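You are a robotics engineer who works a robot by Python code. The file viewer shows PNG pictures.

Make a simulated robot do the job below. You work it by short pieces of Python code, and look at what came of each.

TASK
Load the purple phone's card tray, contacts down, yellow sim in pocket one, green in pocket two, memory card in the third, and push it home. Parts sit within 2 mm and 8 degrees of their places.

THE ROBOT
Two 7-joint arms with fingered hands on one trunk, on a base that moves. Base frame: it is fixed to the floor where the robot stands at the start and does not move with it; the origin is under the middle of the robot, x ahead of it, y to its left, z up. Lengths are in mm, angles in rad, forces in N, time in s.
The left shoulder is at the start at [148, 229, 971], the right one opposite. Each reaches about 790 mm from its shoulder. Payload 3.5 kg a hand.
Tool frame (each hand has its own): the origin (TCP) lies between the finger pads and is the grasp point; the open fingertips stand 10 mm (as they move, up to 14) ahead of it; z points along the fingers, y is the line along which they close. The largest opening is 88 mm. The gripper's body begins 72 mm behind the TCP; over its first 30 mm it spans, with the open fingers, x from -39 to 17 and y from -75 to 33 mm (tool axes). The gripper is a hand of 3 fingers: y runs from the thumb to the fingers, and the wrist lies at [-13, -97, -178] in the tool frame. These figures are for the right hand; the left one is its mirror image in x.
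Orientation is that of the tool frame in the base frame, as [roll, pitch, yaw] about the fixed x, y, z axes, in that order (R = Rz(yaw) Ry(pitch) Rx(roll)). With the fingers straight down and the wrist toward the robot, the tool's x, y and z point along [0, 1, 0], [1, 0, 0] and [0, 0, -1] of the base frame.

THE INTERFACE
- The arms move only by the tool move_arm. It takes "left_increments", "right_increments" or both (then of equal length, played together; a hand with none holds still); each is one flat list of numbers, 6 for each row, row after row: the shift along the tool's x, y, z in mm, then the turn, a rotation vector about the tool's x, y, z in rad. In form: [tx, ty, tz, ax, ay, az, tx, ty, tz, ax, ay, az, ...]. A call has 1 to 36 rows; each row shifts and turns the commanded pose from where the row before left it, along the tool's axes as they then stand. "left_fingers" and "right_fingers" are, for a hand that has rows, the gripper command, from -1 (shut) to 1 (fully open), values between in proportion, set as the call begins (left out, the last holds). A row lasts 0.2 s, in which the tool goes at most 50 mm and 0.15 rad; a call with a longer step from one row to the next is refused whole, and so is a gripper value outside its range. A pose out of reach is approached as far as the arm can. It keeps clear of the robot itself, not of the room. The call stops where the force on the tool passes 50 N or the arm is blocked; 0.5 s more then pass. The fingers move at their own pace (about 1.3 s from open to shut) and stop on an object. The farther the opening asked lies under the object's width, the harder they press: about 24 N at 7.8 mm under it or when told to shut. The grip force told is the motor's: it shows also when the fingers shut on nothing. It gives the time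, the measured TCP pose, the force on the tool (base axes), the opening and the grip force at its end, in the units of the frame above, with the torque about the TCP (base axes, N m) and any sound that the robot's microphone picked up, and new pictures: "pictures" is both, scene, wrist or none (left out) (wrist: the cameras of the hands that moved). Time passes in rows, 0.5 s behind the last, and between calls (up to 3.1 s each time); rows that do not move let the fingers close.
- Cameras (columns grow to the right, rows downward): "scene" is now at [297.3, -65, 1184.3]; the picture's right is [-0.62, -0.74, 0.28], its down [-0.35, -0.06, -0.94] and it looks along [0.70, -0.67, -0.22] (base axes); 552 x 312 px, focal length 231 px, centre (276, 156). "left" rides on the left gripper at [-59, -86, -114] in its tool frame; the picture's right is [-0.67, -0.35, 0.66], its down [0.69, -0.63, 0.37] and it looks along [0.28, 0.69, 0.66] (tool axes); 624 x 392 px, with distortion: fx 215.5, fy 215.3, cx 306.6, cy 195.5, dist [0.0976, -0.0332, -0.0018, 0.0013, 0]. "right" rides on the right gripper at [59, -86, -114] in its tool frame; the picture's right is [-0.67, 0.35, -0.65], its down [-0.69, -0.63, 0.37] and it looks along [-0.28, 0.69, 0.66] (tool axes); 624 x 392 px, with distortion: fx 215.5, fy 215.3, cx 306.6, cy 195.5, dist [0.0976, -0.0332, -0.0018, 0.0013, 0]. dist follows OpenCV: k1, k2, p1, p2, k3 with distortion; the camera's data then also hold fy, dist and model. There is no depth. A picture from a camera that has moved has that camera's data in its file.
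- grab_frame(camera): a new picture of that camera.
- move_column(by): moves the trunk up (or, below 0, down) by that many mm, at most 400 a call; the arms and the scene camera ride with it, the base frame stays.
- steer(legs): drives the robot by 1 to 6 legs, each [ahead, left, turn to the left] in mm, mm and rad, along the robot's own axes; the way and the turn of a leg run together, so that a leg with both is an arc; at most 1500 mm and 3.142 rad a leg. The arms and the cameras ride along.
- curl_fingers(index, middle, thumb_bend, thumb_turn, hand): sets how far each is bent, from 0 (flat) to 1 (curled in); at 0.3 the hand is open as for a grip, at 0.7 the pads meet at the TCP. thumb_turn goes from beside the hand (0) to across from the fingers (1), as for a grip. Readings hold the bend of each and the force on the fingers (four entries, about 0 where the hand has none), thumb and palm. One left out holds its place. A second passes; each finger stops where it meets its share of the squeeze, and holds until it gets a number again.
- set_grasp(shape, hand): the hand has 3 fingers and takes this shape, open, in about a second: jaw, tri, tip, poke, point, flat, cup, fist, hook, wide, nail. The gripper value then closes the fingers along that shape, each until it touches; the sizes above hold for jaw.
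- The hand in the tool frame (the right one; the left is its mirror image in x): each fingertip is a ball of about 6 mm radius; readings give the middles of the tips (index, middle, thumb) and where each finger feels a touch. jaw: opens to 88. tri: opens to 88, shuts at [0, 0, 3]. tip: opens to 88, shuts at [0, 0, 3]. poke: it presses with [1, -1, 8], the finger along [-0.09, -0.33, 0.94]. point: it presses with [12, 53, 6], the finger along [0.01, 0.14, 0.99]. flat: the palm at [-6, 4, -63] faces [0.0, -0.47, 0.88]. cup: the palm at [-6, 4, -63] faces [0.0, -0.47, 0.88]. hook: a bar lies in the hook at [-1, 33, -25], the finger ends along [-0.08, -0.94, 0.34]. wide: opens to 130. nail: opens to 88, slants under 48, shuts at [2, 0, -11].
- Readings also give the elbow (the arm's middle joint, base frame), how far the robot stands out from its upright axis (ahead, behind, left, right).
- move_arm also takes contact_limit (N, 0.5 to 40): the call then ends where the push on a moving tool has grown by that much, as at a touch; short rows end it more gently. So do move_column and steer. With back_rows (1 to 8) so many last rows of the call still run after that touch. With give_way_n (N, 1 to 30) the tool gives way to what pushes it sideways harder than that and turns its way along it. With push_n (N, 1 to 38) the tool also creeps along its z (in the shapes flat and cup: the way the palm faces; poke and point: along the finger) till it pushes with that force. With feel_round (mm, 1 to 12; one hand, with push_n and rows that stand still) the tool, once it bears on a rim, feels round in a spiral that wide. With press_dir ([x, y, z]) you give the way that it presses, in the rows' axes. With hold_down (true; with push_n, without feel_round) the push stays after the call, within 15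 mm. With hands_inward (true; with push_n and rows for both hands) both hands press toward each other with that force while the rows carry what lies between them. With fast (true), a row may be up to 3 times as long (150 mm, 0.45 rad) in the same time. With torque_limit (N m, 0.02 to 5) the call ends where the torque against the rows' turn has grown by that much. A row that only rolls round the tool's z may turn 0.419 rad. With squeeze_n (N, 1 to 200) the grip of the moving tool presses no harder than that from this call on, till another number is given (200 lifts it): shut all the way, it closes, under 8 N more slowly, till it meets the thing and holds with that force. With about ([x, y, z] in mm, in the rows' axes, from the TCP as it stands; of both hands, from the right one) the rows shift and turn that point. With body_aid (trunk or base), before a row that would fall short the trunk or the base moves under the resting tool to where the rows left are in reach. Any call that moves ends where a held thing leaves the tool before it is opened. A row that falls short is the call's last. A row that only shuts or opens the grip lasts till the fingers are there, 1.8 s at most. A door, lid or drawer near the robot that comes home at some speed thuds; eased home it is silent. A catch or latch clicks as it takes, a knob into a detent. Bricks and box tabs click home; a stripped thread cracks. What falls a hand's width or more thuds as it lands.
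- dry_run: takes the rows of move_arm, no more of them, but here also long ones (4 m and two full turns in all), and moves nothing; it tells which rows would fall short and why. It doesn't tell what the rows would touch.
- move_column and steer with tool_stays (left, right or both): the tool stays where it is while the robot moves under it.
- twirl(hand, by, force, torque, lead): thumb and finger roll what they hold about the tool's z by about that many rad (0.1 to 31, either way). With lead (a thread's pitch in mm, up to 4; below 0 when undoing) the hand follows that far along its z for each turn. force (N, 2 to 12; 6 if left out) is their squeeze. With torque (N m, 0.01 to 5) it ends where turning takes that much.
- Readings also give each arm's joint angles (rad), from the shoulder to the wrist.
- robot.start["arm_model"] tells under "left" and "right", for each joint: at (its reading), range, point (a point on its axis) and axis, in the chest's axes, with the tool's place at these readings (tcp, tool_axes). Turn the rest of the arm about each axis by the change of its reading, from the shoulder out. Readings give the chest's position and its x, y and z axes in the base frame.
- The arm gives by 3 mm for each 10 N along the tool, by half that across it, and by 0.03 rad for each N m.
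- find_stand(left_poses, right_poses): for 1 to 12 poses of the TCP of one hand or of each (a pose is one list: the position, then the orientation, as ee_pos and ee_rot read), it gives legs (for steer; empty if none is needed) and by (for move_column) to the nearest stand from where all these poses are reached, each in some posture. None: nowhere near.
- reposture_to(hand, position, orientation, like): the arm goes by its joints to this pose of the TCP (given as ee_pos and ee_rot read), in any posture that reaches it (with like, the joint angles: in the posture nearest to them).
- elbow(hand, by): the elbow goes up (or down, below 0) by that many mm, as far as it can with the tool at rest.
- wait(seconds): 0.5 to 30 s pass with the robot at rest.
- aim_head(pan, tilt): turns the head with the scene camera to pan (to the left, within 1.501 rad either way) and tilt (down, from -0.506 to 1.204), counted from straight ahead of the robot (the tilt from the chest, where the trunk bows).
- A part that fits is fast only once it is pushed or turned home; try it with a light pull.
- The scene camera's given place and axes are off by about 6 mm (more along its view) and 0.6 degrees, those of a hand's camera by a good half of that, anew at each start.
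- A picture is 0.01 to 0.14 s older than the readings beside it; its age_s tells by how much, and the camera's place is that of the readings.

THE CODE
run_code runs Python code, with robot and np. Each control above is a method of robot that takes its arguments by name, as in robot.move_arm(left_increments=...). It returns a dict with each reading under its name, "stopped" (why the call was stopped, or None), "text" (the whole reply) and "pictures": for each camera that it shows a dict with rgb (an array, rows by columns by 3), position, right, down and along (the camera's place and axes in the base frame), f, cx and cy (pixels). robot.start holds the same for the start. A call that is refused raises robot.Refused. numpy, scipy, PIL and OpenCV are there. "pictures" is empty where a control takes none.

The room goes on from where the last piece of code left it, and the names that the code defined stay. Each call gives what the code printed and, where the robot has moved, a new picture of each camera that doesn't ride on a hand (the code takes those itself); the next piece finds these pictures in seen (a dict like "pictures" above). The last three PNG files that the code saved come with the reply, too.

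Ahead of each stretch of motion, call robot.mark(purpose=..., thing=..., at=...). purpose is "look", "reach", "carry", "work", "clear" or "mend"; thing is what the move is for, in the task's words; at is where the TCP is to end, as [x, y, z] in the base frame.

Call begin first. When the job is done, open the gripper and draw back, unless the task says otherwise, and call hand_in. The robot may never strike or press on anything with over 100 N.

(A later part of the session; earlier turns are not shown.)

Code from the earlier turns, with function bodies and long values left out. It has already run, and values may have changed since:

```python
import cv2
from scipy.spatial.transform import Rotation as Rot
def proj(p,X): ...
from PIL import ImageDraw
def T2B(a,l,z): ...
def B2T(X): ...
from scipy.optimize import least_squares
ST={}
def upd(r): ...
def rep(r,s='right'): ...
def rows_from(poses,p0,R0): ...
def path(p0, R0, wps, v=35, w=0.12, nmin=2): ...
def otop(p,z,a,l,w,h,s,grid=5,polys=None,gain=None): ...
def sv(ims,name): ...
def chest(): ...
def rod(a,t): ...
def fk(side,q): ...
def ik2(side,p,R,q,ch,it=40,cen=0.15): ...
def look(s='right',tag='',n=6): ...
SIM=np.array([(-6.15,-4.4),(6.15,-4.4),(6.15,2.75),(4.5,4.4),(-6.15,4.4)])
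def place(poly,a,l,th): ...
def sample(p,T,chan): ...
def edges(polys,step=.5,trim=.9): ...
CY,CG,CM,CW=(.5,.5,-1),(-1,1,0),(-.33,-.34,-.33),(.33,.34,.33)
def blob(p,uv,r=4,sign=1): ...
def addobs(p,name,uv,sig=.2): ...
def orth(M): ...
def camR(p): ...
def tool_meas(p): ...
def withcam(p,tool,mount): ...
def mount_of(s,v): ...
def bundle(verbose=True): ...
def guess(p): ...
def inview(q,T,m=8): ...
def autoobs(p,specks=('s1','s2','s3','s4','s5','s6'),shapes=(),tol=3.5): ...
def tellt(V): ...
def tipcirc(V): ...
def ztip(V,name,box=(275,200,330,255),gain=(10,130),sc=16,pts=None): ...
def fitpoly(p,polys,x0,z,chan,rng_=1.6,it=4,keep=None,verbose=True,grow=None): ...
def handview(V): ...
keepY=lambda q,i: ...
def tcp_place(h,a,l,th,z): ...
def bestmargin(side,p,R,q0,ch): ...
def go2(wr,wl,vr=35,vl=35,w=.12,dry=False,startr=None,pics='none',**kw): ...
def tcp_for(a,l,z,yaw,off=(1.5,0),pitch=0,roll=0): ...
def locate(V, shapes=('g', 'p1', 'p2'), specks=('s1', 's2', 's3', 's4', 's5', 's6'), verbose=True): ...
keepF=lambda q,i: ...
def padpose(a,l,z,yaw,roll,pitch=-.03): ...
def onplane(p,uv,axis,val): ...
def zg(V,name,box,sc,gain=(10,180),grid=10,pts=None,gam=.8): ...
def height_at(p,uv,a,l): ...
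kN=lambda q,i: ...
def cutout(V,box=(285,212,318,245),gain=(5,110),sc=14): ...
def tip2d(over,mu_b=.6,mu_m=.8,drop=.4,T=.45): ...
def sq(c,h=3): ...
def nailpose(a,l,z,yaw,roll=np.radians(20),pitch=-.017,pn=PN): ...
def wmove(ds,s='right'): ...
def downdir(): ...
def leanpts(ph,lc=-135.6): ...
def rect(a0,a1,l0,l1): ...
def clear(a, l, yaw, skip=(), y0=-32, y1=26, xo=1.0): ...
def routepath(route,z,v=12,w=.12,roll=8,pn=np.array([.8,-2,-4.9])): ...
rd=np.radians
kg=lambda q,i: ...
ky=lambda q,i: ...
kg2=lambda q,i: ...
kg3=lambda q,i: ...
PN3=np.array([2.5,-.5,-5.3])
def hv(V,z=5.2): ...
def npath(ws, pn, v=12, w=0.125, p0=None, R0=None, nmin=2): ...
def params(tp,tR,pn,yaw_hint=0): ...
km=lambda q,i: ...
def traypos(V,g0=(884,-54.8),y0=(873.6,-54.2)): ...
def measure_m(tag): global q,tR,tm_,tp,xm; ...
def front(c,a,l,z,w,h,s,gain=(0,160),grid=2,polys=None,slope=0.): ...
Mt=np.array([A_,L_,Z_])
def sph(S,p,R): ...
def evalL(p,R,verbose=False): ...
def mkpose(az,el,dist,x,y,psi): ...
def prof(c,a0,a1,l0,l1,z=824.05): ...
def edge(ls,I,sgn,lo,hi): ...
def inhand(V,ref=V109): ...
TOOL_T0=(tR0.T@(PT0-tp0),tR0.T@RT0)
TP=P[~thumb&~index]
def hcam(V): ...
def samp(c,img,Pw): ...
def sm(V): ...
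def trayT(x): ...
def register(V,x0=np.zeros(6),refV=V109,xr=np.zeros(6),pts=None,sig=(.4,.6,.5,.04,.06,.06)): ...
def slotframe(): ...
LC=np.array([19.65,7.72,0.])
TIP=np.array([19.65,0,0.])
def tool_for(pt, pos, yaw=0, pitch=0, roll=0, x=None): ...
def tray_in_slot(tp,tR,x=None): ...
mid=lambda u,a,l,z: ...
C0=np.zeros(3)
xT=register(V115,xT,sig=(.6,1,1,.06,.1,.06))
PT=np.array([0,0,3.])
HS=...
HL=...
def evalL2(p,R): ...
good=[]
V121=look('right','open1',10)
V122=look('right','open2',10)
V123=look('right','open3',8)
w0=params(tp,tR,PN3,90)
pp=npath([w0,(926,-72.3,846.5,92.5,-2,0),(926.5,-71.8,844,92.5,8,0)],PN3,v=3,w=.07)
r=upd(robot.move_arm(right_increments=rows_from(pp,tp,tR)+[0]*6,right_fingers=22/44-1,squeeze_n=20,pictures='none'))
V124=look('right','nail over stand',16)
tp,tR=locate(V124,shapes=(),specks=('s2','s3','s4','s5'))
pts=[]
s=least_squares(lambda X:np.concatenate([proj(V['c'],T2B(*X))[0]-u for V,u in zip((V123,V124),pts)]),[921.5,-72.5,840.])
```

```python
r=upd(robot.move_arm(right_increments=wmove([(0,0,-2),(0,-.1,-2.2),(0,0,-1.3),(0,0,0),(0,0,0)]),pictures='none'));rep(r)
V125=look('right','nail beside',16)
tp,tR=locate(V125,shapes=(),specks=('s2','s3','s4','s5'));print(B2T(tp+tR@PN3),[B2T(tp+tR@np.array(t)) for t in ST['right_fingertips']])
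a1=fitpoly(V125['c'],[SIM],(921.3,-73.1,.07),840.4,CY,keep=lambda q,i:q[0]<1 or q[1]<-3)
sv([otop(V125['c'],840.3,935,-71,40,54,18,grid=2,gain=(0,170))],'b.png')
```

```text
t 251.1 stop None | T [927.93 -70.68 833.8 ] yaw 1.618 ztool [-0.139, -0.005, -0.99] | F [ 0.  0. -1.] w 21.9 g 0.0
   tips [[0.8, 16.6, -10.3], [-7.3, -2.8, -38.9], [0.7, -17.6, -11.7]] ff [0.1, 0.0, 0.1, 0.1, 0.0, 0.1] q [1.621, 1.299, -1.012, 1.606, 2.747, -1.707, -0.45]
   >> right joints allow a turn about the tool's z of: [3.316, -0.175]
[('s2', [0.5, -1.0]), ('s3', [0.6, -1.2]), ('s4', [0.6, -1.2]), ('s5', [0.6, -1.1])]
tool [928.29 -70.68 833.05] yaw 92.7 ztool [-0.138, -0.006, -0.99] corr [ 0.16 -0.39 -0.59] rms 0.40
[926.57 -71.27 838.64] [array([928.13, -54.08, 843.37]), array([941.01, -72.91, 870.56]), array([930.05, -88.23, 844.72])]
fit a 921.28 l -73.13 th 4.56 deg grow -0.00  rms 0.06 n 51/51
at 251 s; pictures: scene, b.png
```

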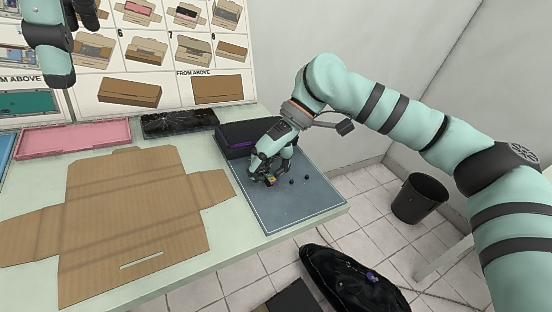

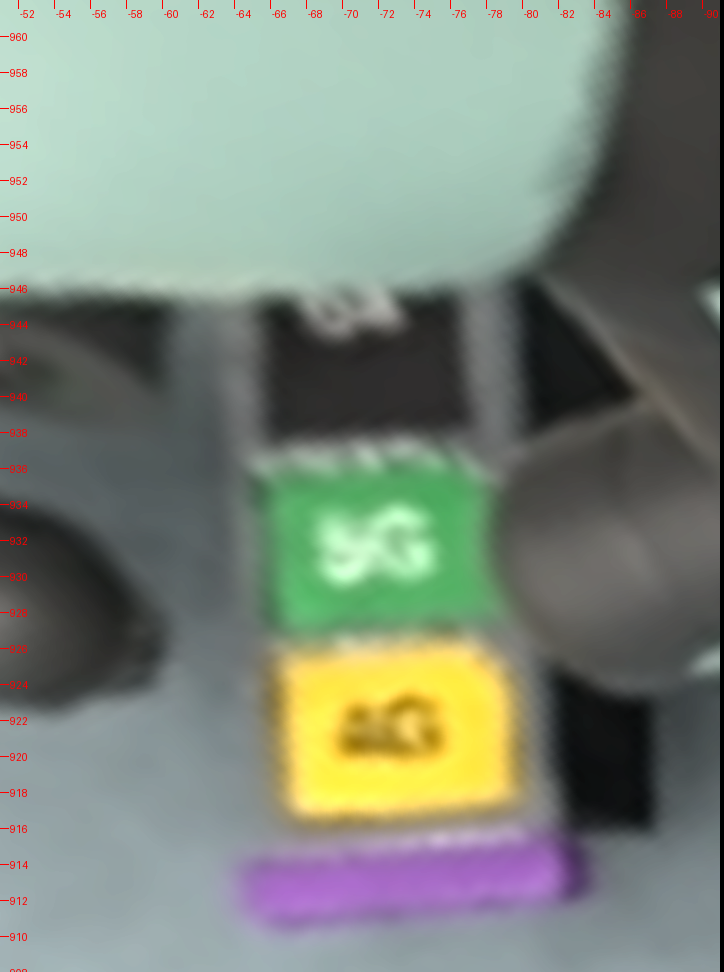

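```python
r=upd(robot.move_arm(right_increments=wmove([(0,0,-.7),(0,0,0),(0,0,0)]),pictures='none'));rep(r)
V126=look('right','nail beside2',12)
tp,tR=locate(V126,shapes=(),specks=('s2','s3','s4','s5'));q=B2T(tp+tR@PN3);print(q)
if 837.3<q[2]<838.5:
    r=upd(robot.move_arm(right_increments=[0]*6*8,right_fingers=-1,squeeze_n=4,pictures='none'));rep(r)
V127=look('right','nail under',16)
tp,tR=locate(V127,shapes=(),specks=('s2','s3','s4','s5'));print(B2T(tp+tR@PN3))
sv([otop(V['c'],840.3,930,-71,32,44,18,grid=2,gain=(0,170)) for V in (V126,V127)],'b.png')
```

```text
t 251.8 stop None | T [928.4  -71.03 832.7 ] yaw 1.618 ztool [-0.139, -0.005, -0.99] | F [ 0.2  -0.24 -0.1 ] w 21.9 g 0.1
   tips [[0.8, 16.6, -10.3], [-7.3, -2.8, -38.9], [0.7, -17.6, -11.7]] ff [0.0, 0.1, 0.0, 0.0, 0.2, 0.0] q [1.62, 1.299, -1.012, 1.606, 2.747, -1.707, -0.452]
   >> right joints allow a turn about the tool's z of: [3.316, -0.175]
[('s2', [-0.4, -0.6]), ('s3', [-0.5, -0.4]), ('s4', [-0.5, -0.6]), ('s5', [-0.2, -0.7])]
tool [928.52 -71.15 832.21] yaw 92.7 ztool [-0.138, -0.005, -0.99] corr [ 0.34  0.02 -0.3 ] rms 0.29
[926.81 -71.74 837.81]
t 254.2 stop None | T [928.82 -70.76 832.6 ] yaw 1.618 ztool [-0.137, -0.005, -0.99] | F [-0.09 -0.58  2.5 ] w 11.0 g 4.3
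   tips [[2.7, 10.0, -11.0], [-7.2, -3.1, -45.5], [2.1, -13.8, -11.5]] ff [3.1, 0.1, 0.0, 0.0, 3.5, 0.1] q [1.621, 1.297, -1.014, 1.602, 2.747, -1.709, -0.45]
   >> right_touch: [[2.4, 6.2, -8.4], -, [2.0, -9.4, -8.0]]
   >> right joints allow a turn about the tool's z of: [3.316, -0.175]
[('s2', [-0.4, 1.9]), ('s3', [-0.7, 2.9]), ('s4', [-0.6, 2.1]), ('s5', [-0.3, 1.5])]
tool [928.74 -70.67 832.98] yaw 92.7 ztool [-0.137, -0.005, -0.991] corr [-0.57  0.91  0.29] rms 0.57
[927.02 -71.25 838.57]
at 254 s; pictures: scene, b.png
```

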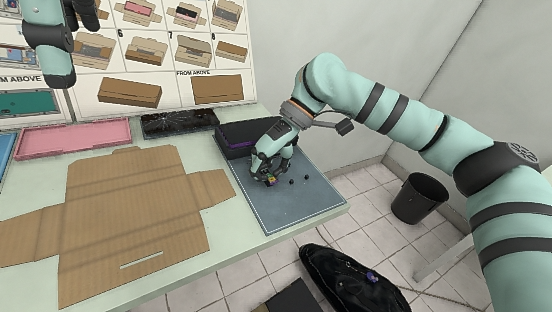

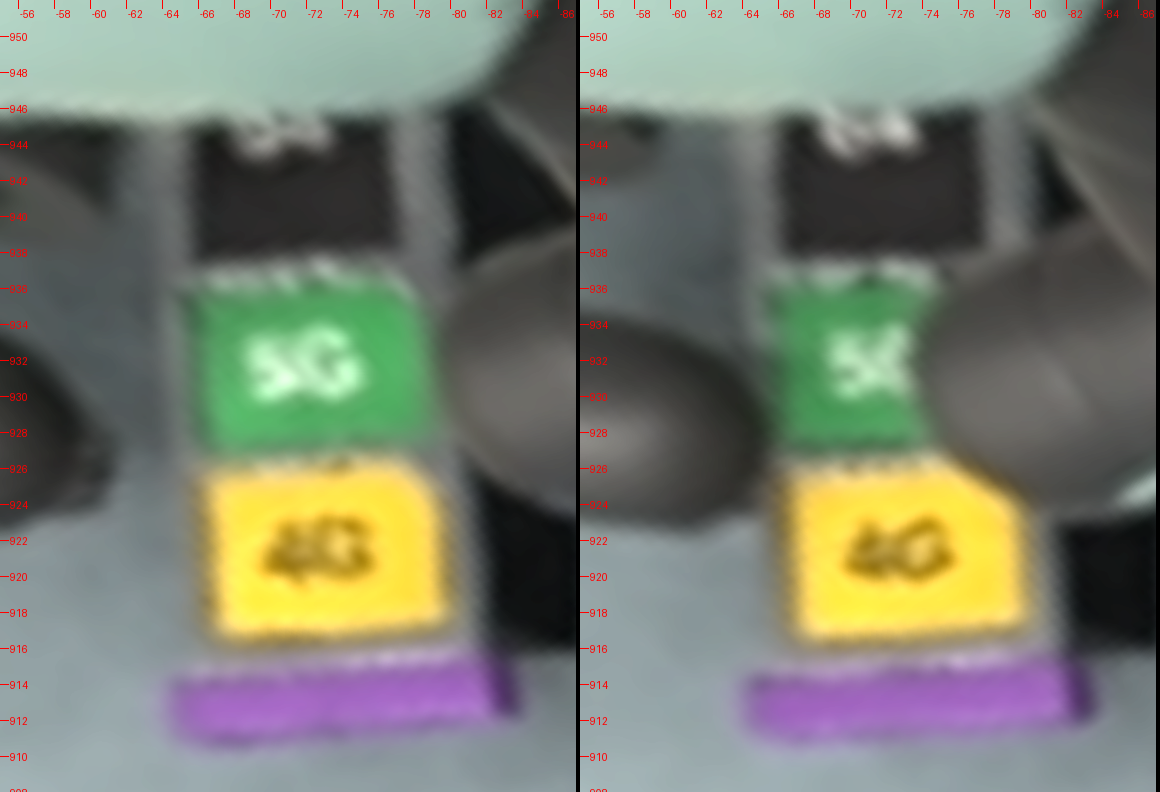

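```python
print(TOOL_T0, TP.shape, TP.min(0),TP.max(0), LC,TIP,C0, xT)
from PIL import Image
Image.fromarray(V127['rgb']).resize((1248,784),Image.LANCZOS).save('a.png')
```

```text
(array([ 5.51, -0.37, -4.97]), array([[-0.99, -0.01,  0.13],
       [-0.01,  1.  , -0.  ],
       [-0.13, -0.  , -0.99]])) (4039, 3) [-22.6   -9.6    0.62] [19.2  10.    1.45] [19.65  7.72  0.  ] [19.65  0.    0.  ] [0. 0. 0.] [ 0.    1.33 -3.48  0.08 -0.18  0.01]
at 254 s; pictures: a.png
```

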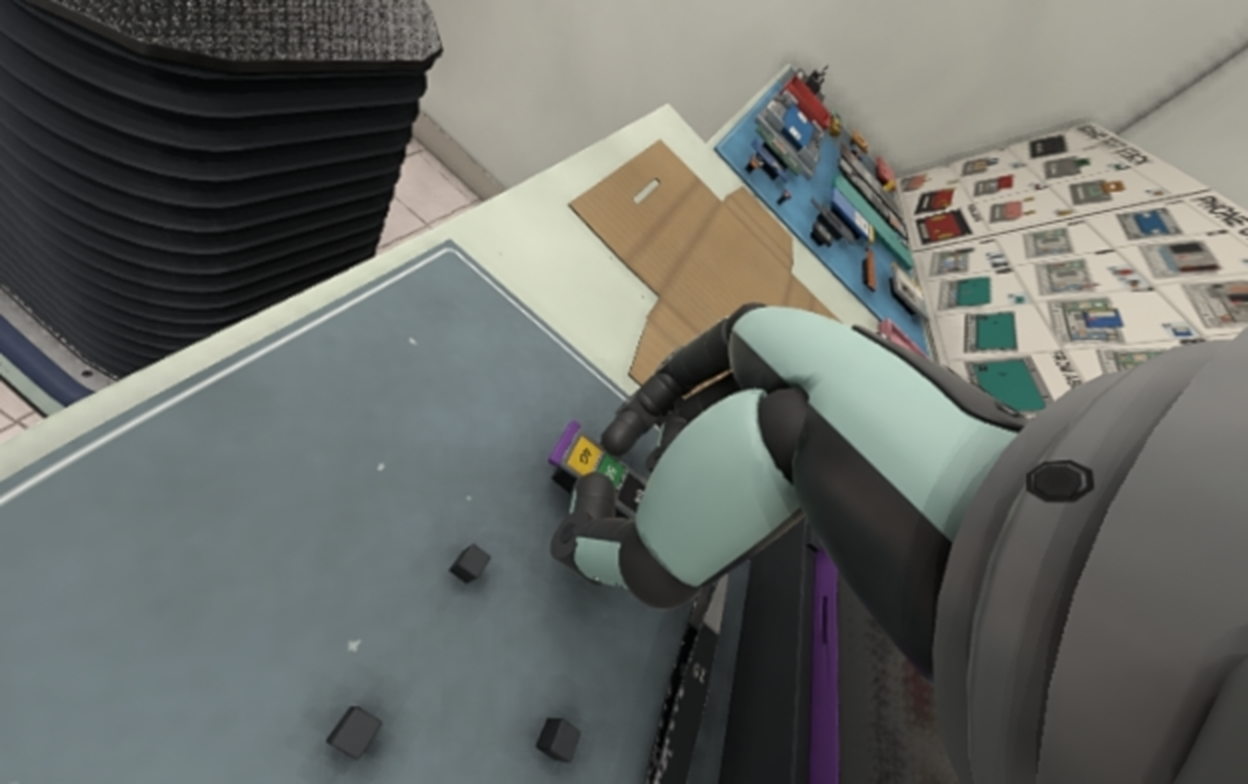

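```python
print(CY,CG,CM,SIM if np.size(SIM)<30 else '')
V128=look('right','ref',10);tp,tR=locate(V128,shapes=(),specks=('s2','s3','s4','s5'))
th=np.radians(3.5)
Rz=Rot.from_euler('z',th).as_matrix()
yc=np.array([921.3,-73.1,839.85])
ctr=yc-Rz@np.array([-13.35,0,0]);print(ctr)
def traypolys(ctr,Rz):
    rect=lambda x0,x1,y:[(ctr+Rz@np.array([x,yy,0]))[:2] for x,yy in [(x0,y),(x1,y),(x1,-y),(x0,-y)]]
    return [rect(-19.65,19.65,7.72),rect(-22.95,-19.65,8.95)]
sv([otop(V128['c'],840.5,930,-72,44,48,18,grid=5,gain=(0,200),polys=traypolys(ctr,Rz))],'a.png')
import matplotlib
```

```text
(0.5, 0.5, -1) (-1, 1, 0) (-0.33, -0.34, -0.33) [[-6.15 -4.4 ]
 [ 6.15 -4.4 ]
 [ 6.15  2.75]
 [ 4.5   4.4 ]
 [-6.15  4.4 ]]
[('s2', [-0.5, 1.9]), ('s3', [-0.7, 2.9]), ('s4', [-0.6, 2.1]), ('s5', [-0.3, 1.5])]
tool [928.75 -70.67 832.99] yaw 92.7 ztool [-0.137, -0.005, -0.991] corr [-0.57  0.91  0.3 ] rms 0.58
[934.63 -72.29 839.85]
Traceback (most recent call last):
  File "code181", line 11, in <module>
    import matplotlib
ModuleNotFoundError: No module named 'matplotlib'
at 254 s; pictures: a.png
```

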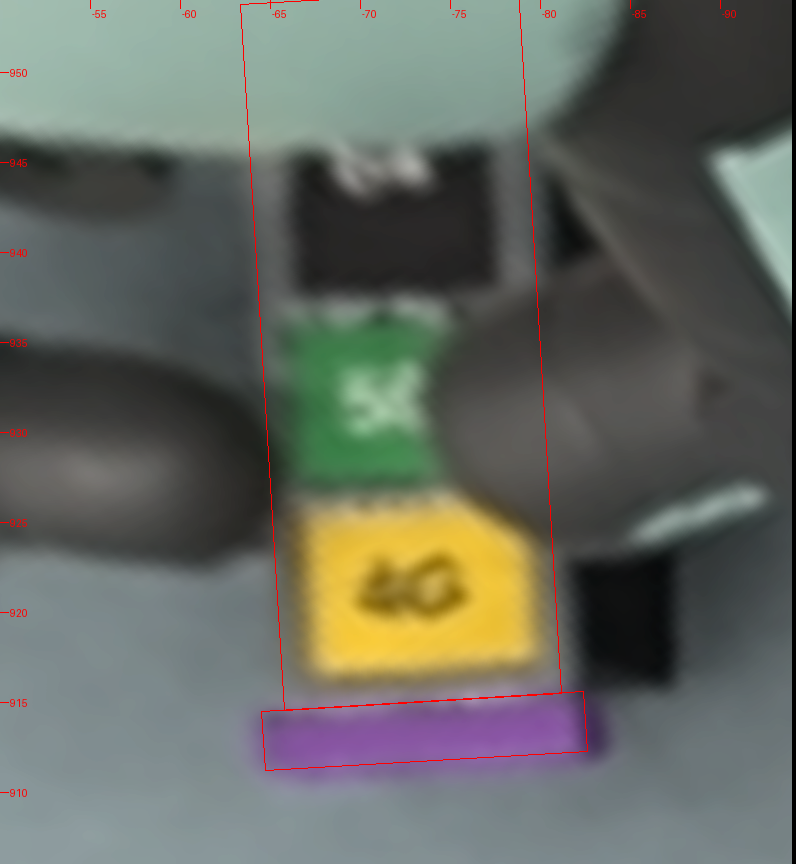

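```python
TOOL_T0_old,TP_old=TOOL_T0,TP
Rz=Rot.from_euler('z',3.8,degrees=True).as_matrix();ctr=yc-Rz@np.array([-13.35,0,0])
TOOL_T0=(tR.T@(T2B(*ctr)-tp),tR.T@Mt.T@Rz);print(TOOL_T0)
pts=[]
for x in np.arange(-22.4,9.6,.33):
    for y in np.arange(-8.3,8.31,.33):
        z=.62
        if x<-19.9: z=1.45
        elif abs(y)>7.0: continue
        # thumb shadow
        if -12<x<6 and y<-6.8+5.8*np.sqrt(max(0,1-((x+3)/9)**2)): continue
        if -11<x<-2 and y>6.0: continue
        pts.append((x,y,z))
TP=np.array(pts);print(TP.shape)
REF=V128
def reg(V,x0=np.zeros(6),**k): return register(V,x0,refV=REF,**k)
im=otop(V128['c'],840.5,930,-72,44,48,14,grid=5,gain=(0,200));im=Image.fromarray(im);d=ImageDraw.Draw(im)
for q in TP[::3]:
    w=ctr+Rz@q;d.point(((-72-w[1]+22)*14,(930-w[0]+24)*14),fill=(255,0,0))
im.save('a.png')
reg(V127)
robot.mark(purpose='carry',thing='card tray',at=[float(v) for v in T2B(985,-70,848)])
r=upd(robot.move_arm(right_increments=wmove([(0,0,.7),(0,0,1),(0,0,1.3),(0,0,1.5),(0,0,1.2),(0,0,.8),(0,0,0),(0,0,0)]),pictures='none'));rep(r)
V129=look('right','lift',6);tp,tR=locate(V129,shapes=(),specks=('s2','s3','s4','s5'));x=reg(V129)
r=upd(robot.wait(seconds=2.5));rep(r)
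V130=look('right','lift',6);x=reg(V130,x)
def crop(V,box=(255,195,345,275),s=7): return np.array(Image.fromarray(V['rgb']).crop(box).resize(((box[2]-box[0])*s,(box[3]-box[1])*s),Image.BICUBIC))
sv([crop(V128),crop(V129),crop(V130)],'b.png')
```

```text
(array([-4.8 , -1.82, -7.59]), array([[-0.99,  0.02,  0.14],
       [ 0.02,  1.  ,  0.  ],
       [-0.14,  0.  , -0.99]]))
(3343, 3)
shift [-0. -0.  0.] roll,pitch(+nose down),yaw [-0.01  0.01 -0.  ] +- [0.1  0.19 0.25] [0.4 0.4 0.3] rms 0.2
t 255.9 stop None | T [928.83 -72.91 840.  ] yaw 1.618 ztool [-0.137, -0.005, -0.99] | F [-0.48 -0.95  0.8 ] w 5.6 g 3.3
   tips [[3.2, 7.0, -9.7], [-7.2, -3.1, -45.5], [2.6, -11.3, -11.4]] ff [7.6, 0.0, 0.0, 0.0, 3.4, 0.0] q [1.635, 1.302, -1.012, 1.599, 2.763, -1.726, -0.44]
   >> right_touch: [[3.3, 6.6, -5.4], -, [4.3, -8.2, -6.4]]
   >> right joints allow a turn about the tool's z of: [3.316, -0.175]
[('s2', [-1.2, -0.3]), ('s3', [-1.9, 0.0]), ('s4', [-1.5, -0.5]), ('s5', [-1.2, -0.6])]
tool [928.98 -72.09 840.01] yaw 92.7 ztool [-0.138, -0.006, -0.99] corr [ 0.71  0.38 -0.18] rms 0.43
shift [-1.09  0.92  0.4 ] roll,pitch(+nose down),yaw [-2.33  1.74  3.97] +- [0.14 0.27 0.36] [0.4 0.4 0.3] rms 11.0
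t 258.4 stop None | T [928.83 -72.91 839.9 ] yaw 1.618 ztool [-0.139, -0.005, -0.99] | F [ 0.98  0.5  -0.2 ] w 4.4 g 2.7
   tips [[3.2, 7.0, -9.7], [-7.0, -3.3, -44.9], [2.6, -11.3, -11.4]] ff [8.0, 0.0, 0.0, 0.0, 2.9, 0.0] q [1.635, 1.302, -1.012, 1.599, 2.763, -1.726, -0.44]
   >> right_touch: [[3.6, 5.5, -5.6], -, [0.9, -8.5, -5.4]]
shift [-0.95  0.87  0.39] roll,pitch(+nose down),yaw [-2.4   1.15  3.51] +- [0.11 0.22 0.29] [0.4 0.4 0.3] rms 10.9
at 258 s; pictures: scene, a.png, b.png
```

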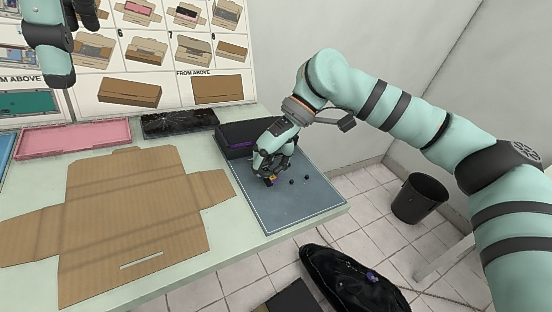

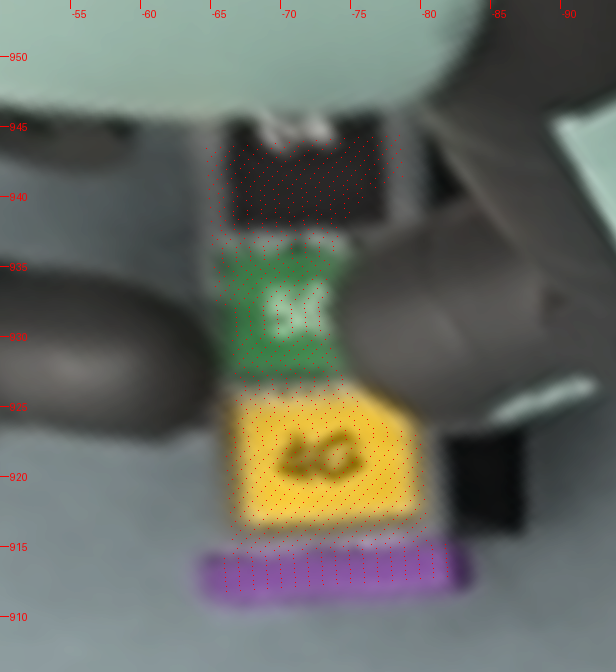

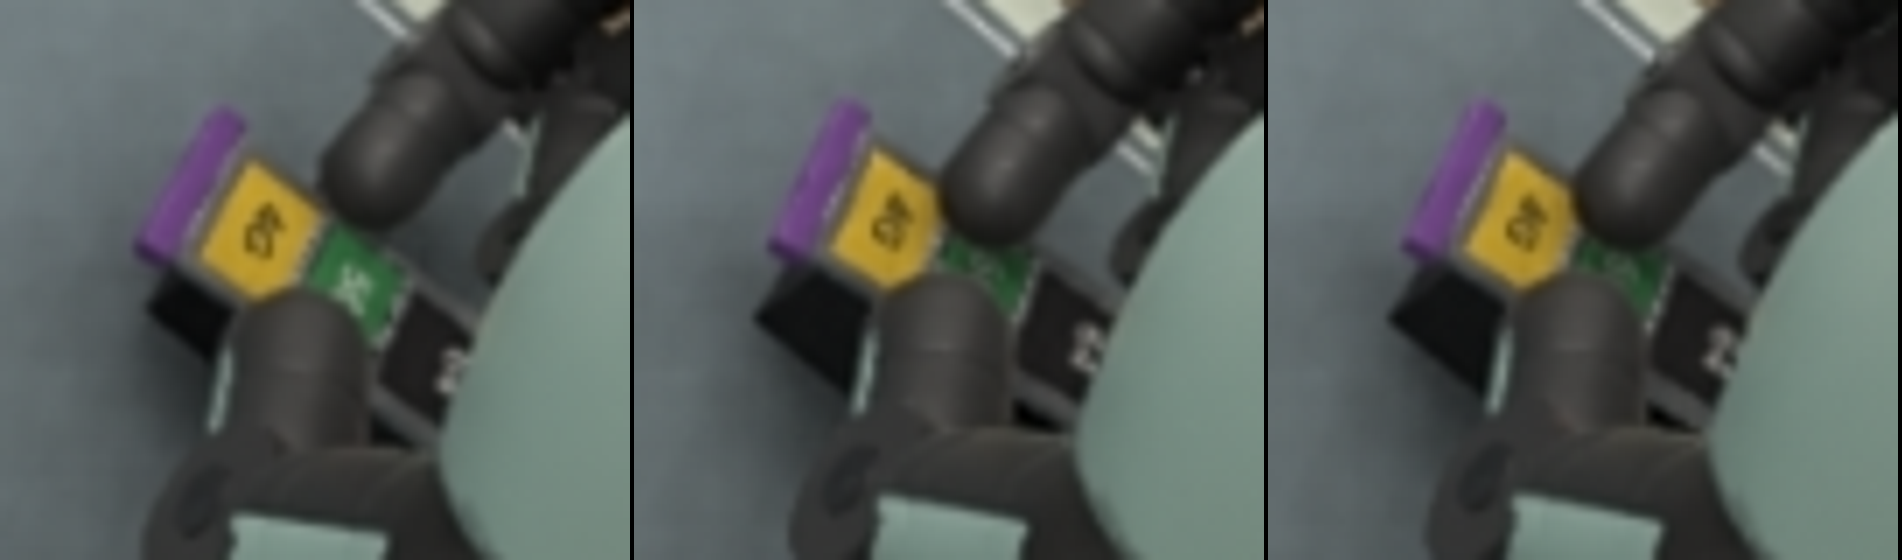

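```python
def trayview(V,x,s=14,pts=None):
    c=hcam(V);p_,R_=trayT(x);xs=20-(np.arange(int(48*s))+.5)/s;ys=14-(np.arange(int(28*s))+.5)/s;YY,XX=np.meshgrid(ys,xs)
    P=p_+np.c_[XX.ravel(),YY.ravel(),np.full(XX.size,.62)]@R_.T;uv=proj(c,P).reshape(*XX.shape,2).astype(np.float32)
    im=cv2.remap(V['fl'].astype(np.float32),uv[...,0],uv[...,1],cv2.INTER_CUBIC);im=Image.fromarray(np.clip(im*1.3,0,255).astype(np.uint8));d=ImageDraw.Draw(im)
    px=lambda xx,yy:((14-yy)*s,(20-xx)*s)
    d.line([px(-19.65,7.72),px(19.65,7.72),px(19.65,-7.72),px(-19.65,-7.72),px(-19.65,7.72)],fill=(255,0,0))
    if pts is not None:
        for q in pts[::3]: d.point(px(q[0],q[1]),fill=(0,255,255))
    return np.array(im)
m=np.ones(len(TP),bool)
X_,Y_=TP[:,0],TP[:,1]
m&=~(((X_+6)/8.0)**2+((Y_-8.5)/8.0)**2<1)
m&=~(((X_+2.5)/9.0)**2+((Y_+8)/8.3)**2<1)
TP2=TP[m]
x1=reg(V129,x,pts=TP2,sig=(1,1,1,.1,.1,.1));x2=reg(V130,x,pts=TP2,sig=(1,1,1,.1,.1,.1))
sv([trayview(REF,np.zeros(6),pts=TP2),trayview(V129,x1,pts=TP2),trayview(V130,x2)],'a.png')
```

```text
shift [-0.76  1.86 -0.41] roll,pitch(+nose down),yaw [0.2  0.52 4.15] +- [0.16 0.31 0.4 ] [0.5 0.4 0.3] rms 6.5
shift [-0.51  2.06 -0.8 ] roll,pitch(+nose down),yaw [ 0.45 -0.19  3.47] +- [0.16 0.32 0.41] [0.5 0.5 0.3] rms 6.4
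at 258 s; pictures: a.png
```

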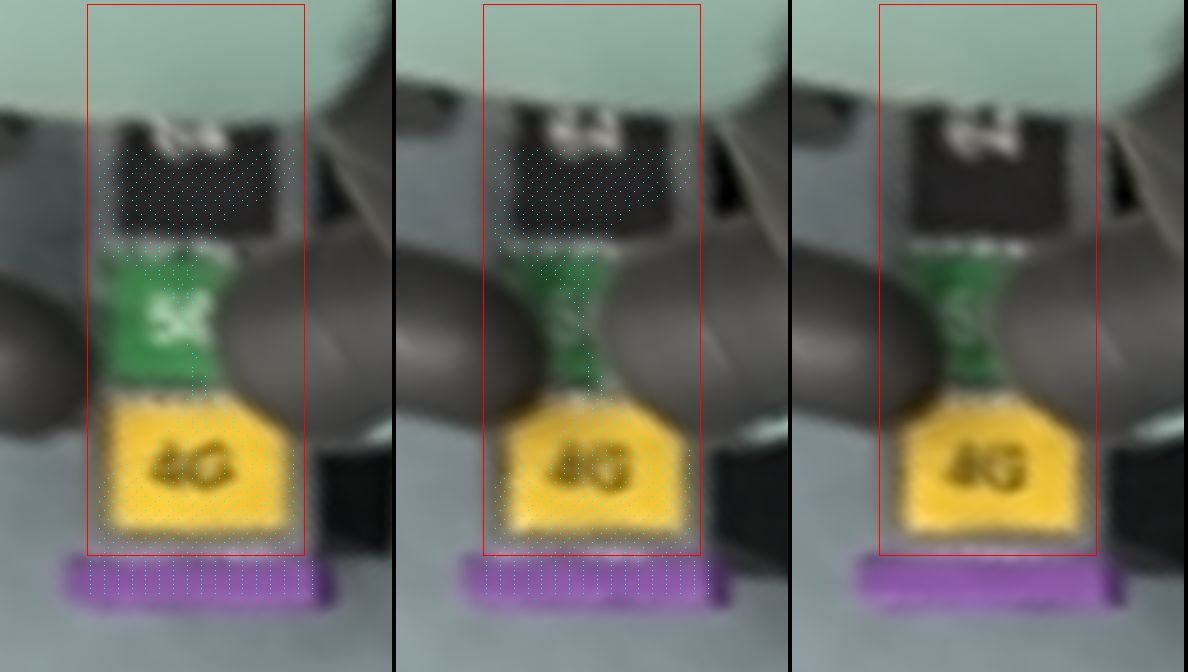

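```python
r=upd(robot.wait(seconds=3));rep(r)
V131=look('right','lift',10);x3=reg(V131,x2,pts=TP2,sig=(1,1,1,.1,.1,.1))
# relative change against the previous picture of the same grip
x3b=register(V131,x2,refV=V130,xr=x2,pts=TP2,sig=(1,1,1,.1,.1,.1))
tp,tR=locate(V131,shapes=(),specks=('s2','s3','s4','s5'));xT=x3
tray_in_slot(tp,tR)
sv([trayview(V130,x2),trayview(V131,x3)],'a.png')
```

```text
t 261.4 stop None | T [928.83 -72.91 839.9 ] yaw 1.618 ztool [-0.139, -0.005, -0.99] | F [ 0.43 -0.26  0.5 ] w 4.4 g 2.7
   tips [[3.2, 7.0, -9.7], [-7.0, -3.3, -44.9], [2.6, -11.3, -11.4]] ff [8.1, 0.1, 0.1, 0.1, 2.9, 0.1] q [1.635, 1.302, -1.012, 1.599, 2.763, -1.724, -0.44]
   >> right_touch: [[2.9, 6.4, -6.3], -, [0.3, -8.3, -6.0]]
shift [-0.4   2.26 -1.07] roll,pitch(+nose down),yaw [ 0.6  -0.51  3.28] +- [0.15 0.29 0.38] [0.5 0.5 0.3] rms 6.4
shift [-0.49  2.08 -0.83] roll,pitch(+nose down),yaw [ 0.43 -0.27  3.43] +- [0.14 0.28 0.36] [0.5 0.4 0.3] rms 0.4
[('s2', [-1.2, -0.3]), ('s3', [-1.9, 0.1]), ('s4', [-1.6, -0.5]), ('s5', [-1.2, -0.6])]
tool [928.97 -72.04 839.82] yaw 92.8 ztool [-0.139, -0.006, -0.99] corr [ 0.71  0.43 -0.21] rms 0.45
left corner [-64.35   9.83  -8.46] right corner [-62.6   -5.51  -8.62] yaw,pitch,roll [ 6.5 -0.4  0.6]
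at 261 s; pictures: scene, a.png
```

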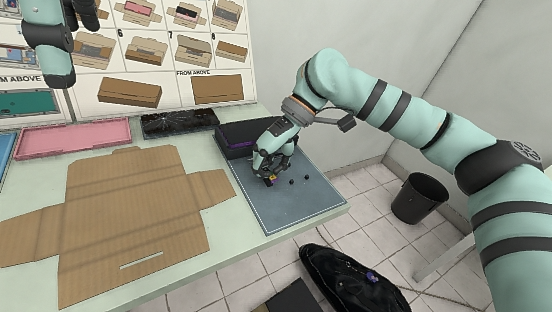

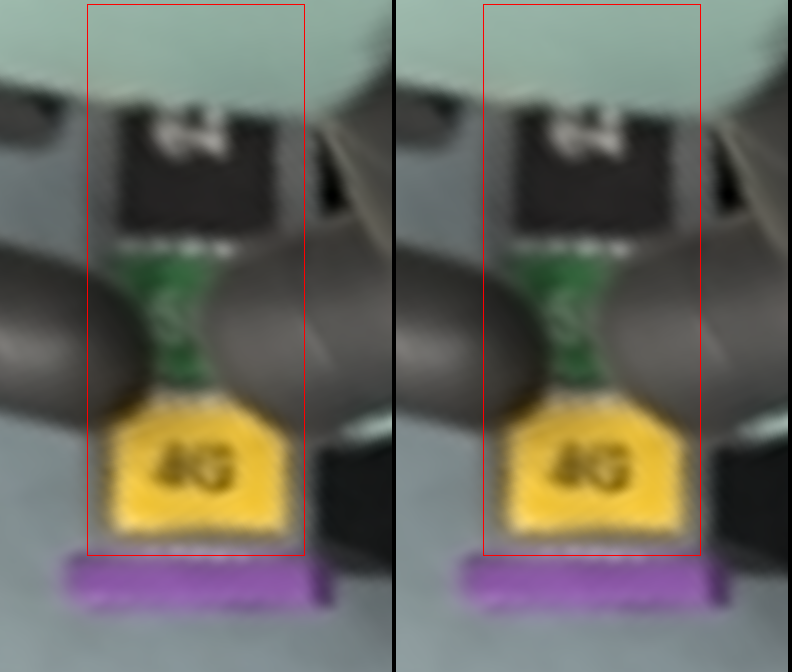

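```python
print(np.array(HS).shape,np.array(HL).shape)
print(np.round(np.array(HS),0).tolist())
print(np.round(np.array(HL),0).tolist())
for i,g in enumerate(good[:16]):
    e=g[4];print(i,round(g[0],2),np.round(g[1],2).tolist(),B2T(g[2]).round(0),{k:(np.round(v,1).tolist()) for k,v in e.items()})
```

```text
(23, 4) (15, 4)
[[0.0, 13.0, 3.0, 6.0], [0.0, 19.0, -5.0, 7.0], [1.0, 26.0, -14.0, 8.0], [2.0, 33.0, -24.0, 8.0], [4.0, 40.0, -38.0, 10.0], [3.0, 42.0, -58.0, 14.0], [-9.0, 24.0, -25.0, 8.0], [-9.0, 12.0, -28.0, 7.0], [-8.0, 0.0, -35.0, 7.0], [-9.0, 33.0, -40.0, 10.0], [-9.0, 38.0, -58.0, 14.0], [0.0, -13.0, 2.0, 6.0], [0.0, -20.0, -6.0, 7.0], [0.0, -27.0, -14.0, 9.0], [0.0, -32.0, -28.0, 10.0], [0.0, -35.0, -42.0, 13.0], [-3.0, -32.0, -62.0, 20.0], [-8.0, 10.0, -75.0, 28.0], [-10.0, -20.0, -90.0, 35.0], [-11.0, -50.0, -120.0, 42.0], [-13.0, -80.0, -155.0, 45.0], [-13.0, -97.0, -178.0, 52.0], [59.0, -86.0, -120.0, 25.0]]
[[-5.0, 49.0, 2.0, 9.0], [9.0, 50.0, 3.0, 9.0], [0.0, 46.0, -18.0, 17.0], [0.0, 44.0, -38.0, 18.0], [0.0, 40.0, -58.0, 20.0], [0.0, -50.0, 1.0, 9.0], [0.0, -48.0, -18.0, 11.0], [0.0, -42.0, -38.0, 14.0], [3.0, -35.0, -62.0, 22.0], [8.0, 10.0, -75.0, 30.0], [10.0, -20.0, -90.0, 36.0], [11.0, -50.0, -120.0, 42.0], [13.0, -80.0, -155.0, 46.0], [13.0, -97.0, -178.0, 55.0], [-61.0, -90.0, -120.0, 25.0]]
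0 3.85 [2.82, -0.04, -2.13, 1.49, -2.62, 2.21, -1.89] [951.  53. 928.] {'rz': 2.3, 'rl': 2.9, 'uv': [569.0, 57.0], 'dist': 180.5, 'elev': 14.8, 'az': 5.3, 'cl': 29.1, 'ct': 53.4, 'oc': 2.6, 'mg': 28.1, 'C': [843.0, -54.0, 900.0], 'amax': 994.4}
1 3.77 [2.87, -0.1, -2.15, 1.43, -2.65, 2.22, -1.98] [947.  33. 951.] {'rz': 2.3, 'rl': 2.6, 'uv': [587.0, 101.0], 'dist': 186.6, 'elev': 16.5, 'az': 0.9, 'cl': 29.6, 'ct': 59.4, 'oc': 4.5, 'mg': 17.4, 'C': [838.0, -68.0, 907.0], 'amax': 987.6}
2 3.75 [2.87, -0.09, -2.14, 1.45, -2.64, 2.24, -2.05] [943.  42. 948.] {'rz': 2.3, 'rl': 2.7, 'uv': [577.0, 60.0], 'dist': 189.0, 'elev': 15.4, 'az': 3.4, 'cl': 34.7, 'ct': 56.4, 'oc': 3.4, 'mg': 27.3, 'C': [835.0, -60.0, 904.0], 'amax': 985.5}
3 3.62 [2.86, -0.11, -2.13, 1.37, -2.63, 2.23, -2.16] [944.  32. 954.] {'rz': 2.3, 'rl': 2.5, 'uv': [565.0, 69.0], 'dist': 188.9, 'elev': 16.4, 'az': 0.4, 'cl': 29.5, 'ct': 59.4, 'oc': 4.5, 'mg': 40.0, 'C': [836.0, -69.0, 908.0], 'amax': 987.3}
4 3.56 [2.91, -0.13, -2.15, 1.47, -2.67, 2.24, -2.17] [933.  36. 959.] {'rz': 2.3, 'rl': 2.4, 'uv': [564.0, 46.0], 'dist': 199.2, 'elev': 12.2, 'az': 4.7, 'cl': 38.2, 'ct': 47.3, 'oc': 1.6, 'mg': 19.0, 'C': [823.0, -54.0, 896.0], 'amax': 973.8}
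5 3.53 [2.87, -0.07, -2.12, 1.42, -2.65, 2.13, -2.29] [951.  29. 965.] {'rz': 2.3, 'rl': 2.3, 'uv': [543.0, 46.0], 'dist': 192.0, 'elev': 16.6, 'az': 4.8, 'cl': 30.9, 'ct': 60.2, 'oc': 3.5, 'mg': 18.3, 'C': [834.0, -55.0, 909.0], 'amax': 995.8}
6 3.5 [2.9, -0.16, -2.15, 1.4, -2.65, 2.29, -2.02] [931.  27. 954.] {'rz': 2.2, 'rl': 2.5, 'uv': [587.0, 108.0], 'dist': 196.8, 'elev': 14.8, 'az': -1.8, 'cl': 30.1, 'ct': 56.3, 'oc': 3.1, 'mg': 18.3, 'C': [827.0, -76.0, 904.0], 'amax': 970.3}
7 3.49 [2.83, -0.15, -2.12, 1.36, -2.57, 2.37, -1.87] [925.  43. 922.] {'rz': 2.1, 'rl': 2.9, 'uv': [582.0, 87.0], 'dist': 190.1, 'elev': 15.2, 'az': -3.2, 'cl': 28.5, 'ct': 48.2, 'oc': 2.8, 'mg': 16.1, 'C': [834.0, -80.0, 904.0], 'amax': 965.7}
8 3.48 [2.92, -0.14, -2.2, 1.56, -2.71, 2.2, -1.72] [941.  31. 946.] {'rz': 2.3, 'rl': 2.4, 'uv': [582.0, 142.0], 'dist': 194.7, 'elev': 11.3, 'az': 3.5, 'cl': 28.2, 'ct': 44.0, 'oc': 1.7, 'mg': 23.1, 'C': [827.0, -59.0, 892.0], 'amax': 975.0}
9 3.46 [2.9, -0.13, -2.15, 1.45, -2.66, 2.27, -2.05] [932.  35. 950.] {'rz': 2.2, 'rl': 2.5, 'uv': [572.0, 77.0], 'dist': 197.8, 'elev': 13.1, 'az': 1.8, 'cl': 35.8, 'ct': 50.8, 'oc': 2.9, 'mg': 36.5, 'C': [825.0, -64.0, 899.0], 'amax': 972.2}
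10 3.45 [2.86, -0.05, -2.08, 1.44, -2.6, 2.29, -2.03] [934.  47. 946.] {'rz': 2.1, 'rl': 2.7, 'uv': [587.0, 65.0], 'dist': 196.8, 'elev': 19.1, 'az': 1.6, 'cl': 34.1, 'ct': 71.8, 'oc': 5.3, 'mg': 16.6, 'C': [831.0, -65.0, 919.0], 'amax': 978.6}
11 3.44 [2.85, 0.0, -2.1, 1.46, -2.67, 1.98, -2.21] [970.  19. 971.] {'rz': 2.3, 'rl': 2.2, 'uv': [548.0, 85.0], 'dist': 189.0, 'elev': 20.7, 'az': 6.1, 'cl': 30.0, 'ct': 72.5, 'oc': 4.2, 'mg': 49.6, 'C': [841.0, -52.0, 921.0], 'amax': 1012.9}
12 3.43 [2.85, -0.06, -2.09, 1.39, -2.61, 2.23, -2.16] [944.  38. 953.] {'rz': 2.1, 'rl': 2.6, 'uv': [566.0, 62.0], 'dist': 192.8, 'elev': 19.9, 'az': 0.9, 'cl': 29.2, 'ct': 72.4, 'oc': 5.8, 'mg': 35.0, 'C': [836.0, -67.0, 920.0], 'amax': 989.8}
13 3.42 [2.84, -0.01, -2.11, 1.49, -2.64, 2.11, -2.07] [957.  42. 945.] {'rz': 2.2, 'rl': 2.5, 'uv': [539.0, 58.0], 'dist': 187.3, 'elev': 16.4, 'az': 6.7, 'cl': 32.0, 'ct': 59.4, 'oc': 3.0, 'mg': 29.9, 'C': [839.0, -49.0, 907.0], 'amax': 1002.2}
at 261 s; pictures: none, as the robot has not moved
```

```python
HSn=np.array(HS,float).copy()
HSn[0]=[3.2,7,-9.7,6];HSn[1]=[3,15,-14,6.5];HSn[2]=[3,24,-19,7.5];HSn[3]=[3,33,-27,8]
HSn[11]=[2.6,-11.3,-11.4,6];HSn[12]=[2,-19,-14,7];HSn[13]=[1,-27,-19,8.5]
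HSn[8]=[-7,-3,-45,7];HSn[7]=[-8,8,-36,7]
pA=tool_for(LC,(-3.0,7.0,0),yaw=-5);pB=tool_for(TIP,(19,0,0))
print(B2T(pA[0]),B2T(pB[0]),np.round(params(*pA,PN3,90),1))
RH=[sph(HSn,*tool_for(LC,(0,7.0,0),yaw=-5)),sph(HSn,*pA),sph(HSn,*pB)]
res=[]
for i,g in enumerate(good):
    e=evalL2(g[2],g[3])
    if e: res.append((e['oc'],i,e))
print(len(good))
for oc,i,e in sorted(res,key=lambda t:-t[0])[:14]: print(i,B2T(good[i][2]).round(0),{k:(np.round(v,1).tolist()) for k,v in e.items()})
```

```text
[988.63 -69.26 848.56] [1011.23  -70.5   848.56] [986.9 -69.4 854.2  81.3   8.4   0.6]
14
12 [944.  38. 953.] {'rz': 2.1, 'rl': 2.6, 'uv': [566.0, 62.0], 'dist': 192.8, 'elev': 19.9, 'az': 0.9, 'cl': 75.8, 'ct': 72.4, 'oc': -0.5, 'mg': 35.0, 'C': [836.0, -67.0, 920.0], 'amax': 989.8}
11 [970.  19. 971.] {'rz': 2.3, 'rl': 2.2, 'uv': [548.0, 85.0], 'dist': 189.0, 'elev': 20.7, 'az': 6.1, 'cl': 59.2, 'ct': 72.5, 'oc': -0.7, 'mg': 49.6, 'C': [841.0, -52.0, 921.0], 'amax': 1012.9}
10 [934.  47. 946.] {'rz': 2.1, 'rl': 2.7, 'uv': [587.0, 65.0], 'dist': 196.8, 'elev': 19.1, 'az': 1.6, 'cl': 85.0, 'ct': 71.8, 'oc': -0.9, 'mg': 16.6, 'C': [831.0, -65.0, 919.0], 'amax': 978.6}
3 [944.  32. 954.] {'rz': 2.3, 'rl': 2.5, 'uv': [565.0, 69.0], 'dist': 188.9, 'elev': 16.4, 'az': 0.4, 'cl': 71.4, 'ct': 59.4, 'oc': -1.7, 'mg': 40.0, 'C': [836.0, -69.0, 908.0], 'amax': 987.3}
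1 [947.  33. 951.] {'rz': 2.3, 'rl': 2.6, 'uv': [587.0, 101.0], 'dist': 186.6, 'elev': 16.5, 'az': 0.9, 'cl': 75.5, 'ct': 59.4, 'oc': -1.8, 'mg': 17.4, 'C': [838.0, -68.0, 907.0], 'amax': 987.6}
6 [931.  27. 954.] {'rz': 2.2, 'rl': 2.5, 'uv': [587.0, 108.0], 'dist': 196.8, 'elev': 14.8, 'az': -1.8, 'cl': 80.5, 'ct': 56.3, 'oc': -2.3, 'mg': 18.3, 'C': [827.0, -76.0, 904.0], 'amax': 970.3}
5 [951.  29. 965.] {'rz': 2.3, 'rl': 2.3, 'uv': [543.0, 46.0], 'dist': 192.0, 'elev': 16.6, 'az': 4.8, 'cl': 65.4, 'ct': 60.2, 'oc': -2.5, 'mg': 18.3, 'C': [834.0, -55.0, 909.0], 'amax': 995.8}
13 [957.  42. 945.] {'rz': 2.2, 'rl': 2.5, 'uv': [539.0, 58.0], 'dist': 187.3, 'elev': 16.4, 'az': 6.7, 'cl': 66.9, 'ct': 59.4, 'oc': -2.6, 'mg': 29.9, 'C': [839.0, -49.0, 907.0], 'amax': 1002.2}
7 [925.  43. 922.] {'rz': 2.1, 'rl': 2.9, 'uv': [582.0, 87.0], 'dist': 190.1, 'elev': 15.2, 'az': -3.2, 'cl': 80.5, 'ct': 48.2, 'oc': -2.8, 'mg': 16.1, 'C': [834.0, -80.0, 904.0], 'amax': 965.7}
2 [943.  42. 948.] {'rz': 2.3, 'rl': 2.7, 'uv': [577.0, 60.0], 'dist': 189.0, 'elev': 15.4, 'az': 3.4, 'cl': 78.4, 'ct': 56.4, 'oc': -2.9, 'mg': 27.3, 'C': [835.0, -60.0, 904.0], 'amax': 985.5}
9 [932.  35. 950.] {'rz': 2.2, 'rl': 2.5, 'uv': [572.0, 77.0], 'dist': 197.8, 'elev': 13.1, 'az': 1.8, 'cl': 80.5, 'ct': 50.8, 'oc': -3.3, 'mg': 36.5, 'C': [825.0, -64.0, 899.0], 'amax': 972.2}
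0 [951.  53. 928.] {'rz': 2.3, 'rl': 2.9, 'uv': [569.0, 57.0], 'dist': 180.5, 'elev': 14.8, 'az': 5.3, 'cl': 72.4, 'ct': 53.4, 'oc': -3.4, 'mg': 28.1, 'C': [843.0, -54.0, 900.0], 'amax': 994.4}
8 [941.  31. 946.] {'rz': 2.3, 'rl': 2.4, 'uv': [582.0, 142.0], 'dist': 194.7, 'elev': 11.3, 'az': 3.5, 'cl': 77.4, 'ct': 44.0, 'oc': -4.4, 'mg': 23.1, 'C': [827.0, -59.0, 892.0], 'amax': 975.0}
4 [933.  36. 959.] {'rz': 2.3, 'rl': 2.4, 'uv': [564.0, 46.0], 'dist': 199.2, 'elev': 12.2, 'az': 4.7, 'cl': 79.3, 'ct': 47.3, 'oc': -4.5, 'mg': 19.0, 'C': [823.0, -54.0, 896.0], 'amax': 973.8}
at 261 s; pictures: none, as the robot has not moved
```

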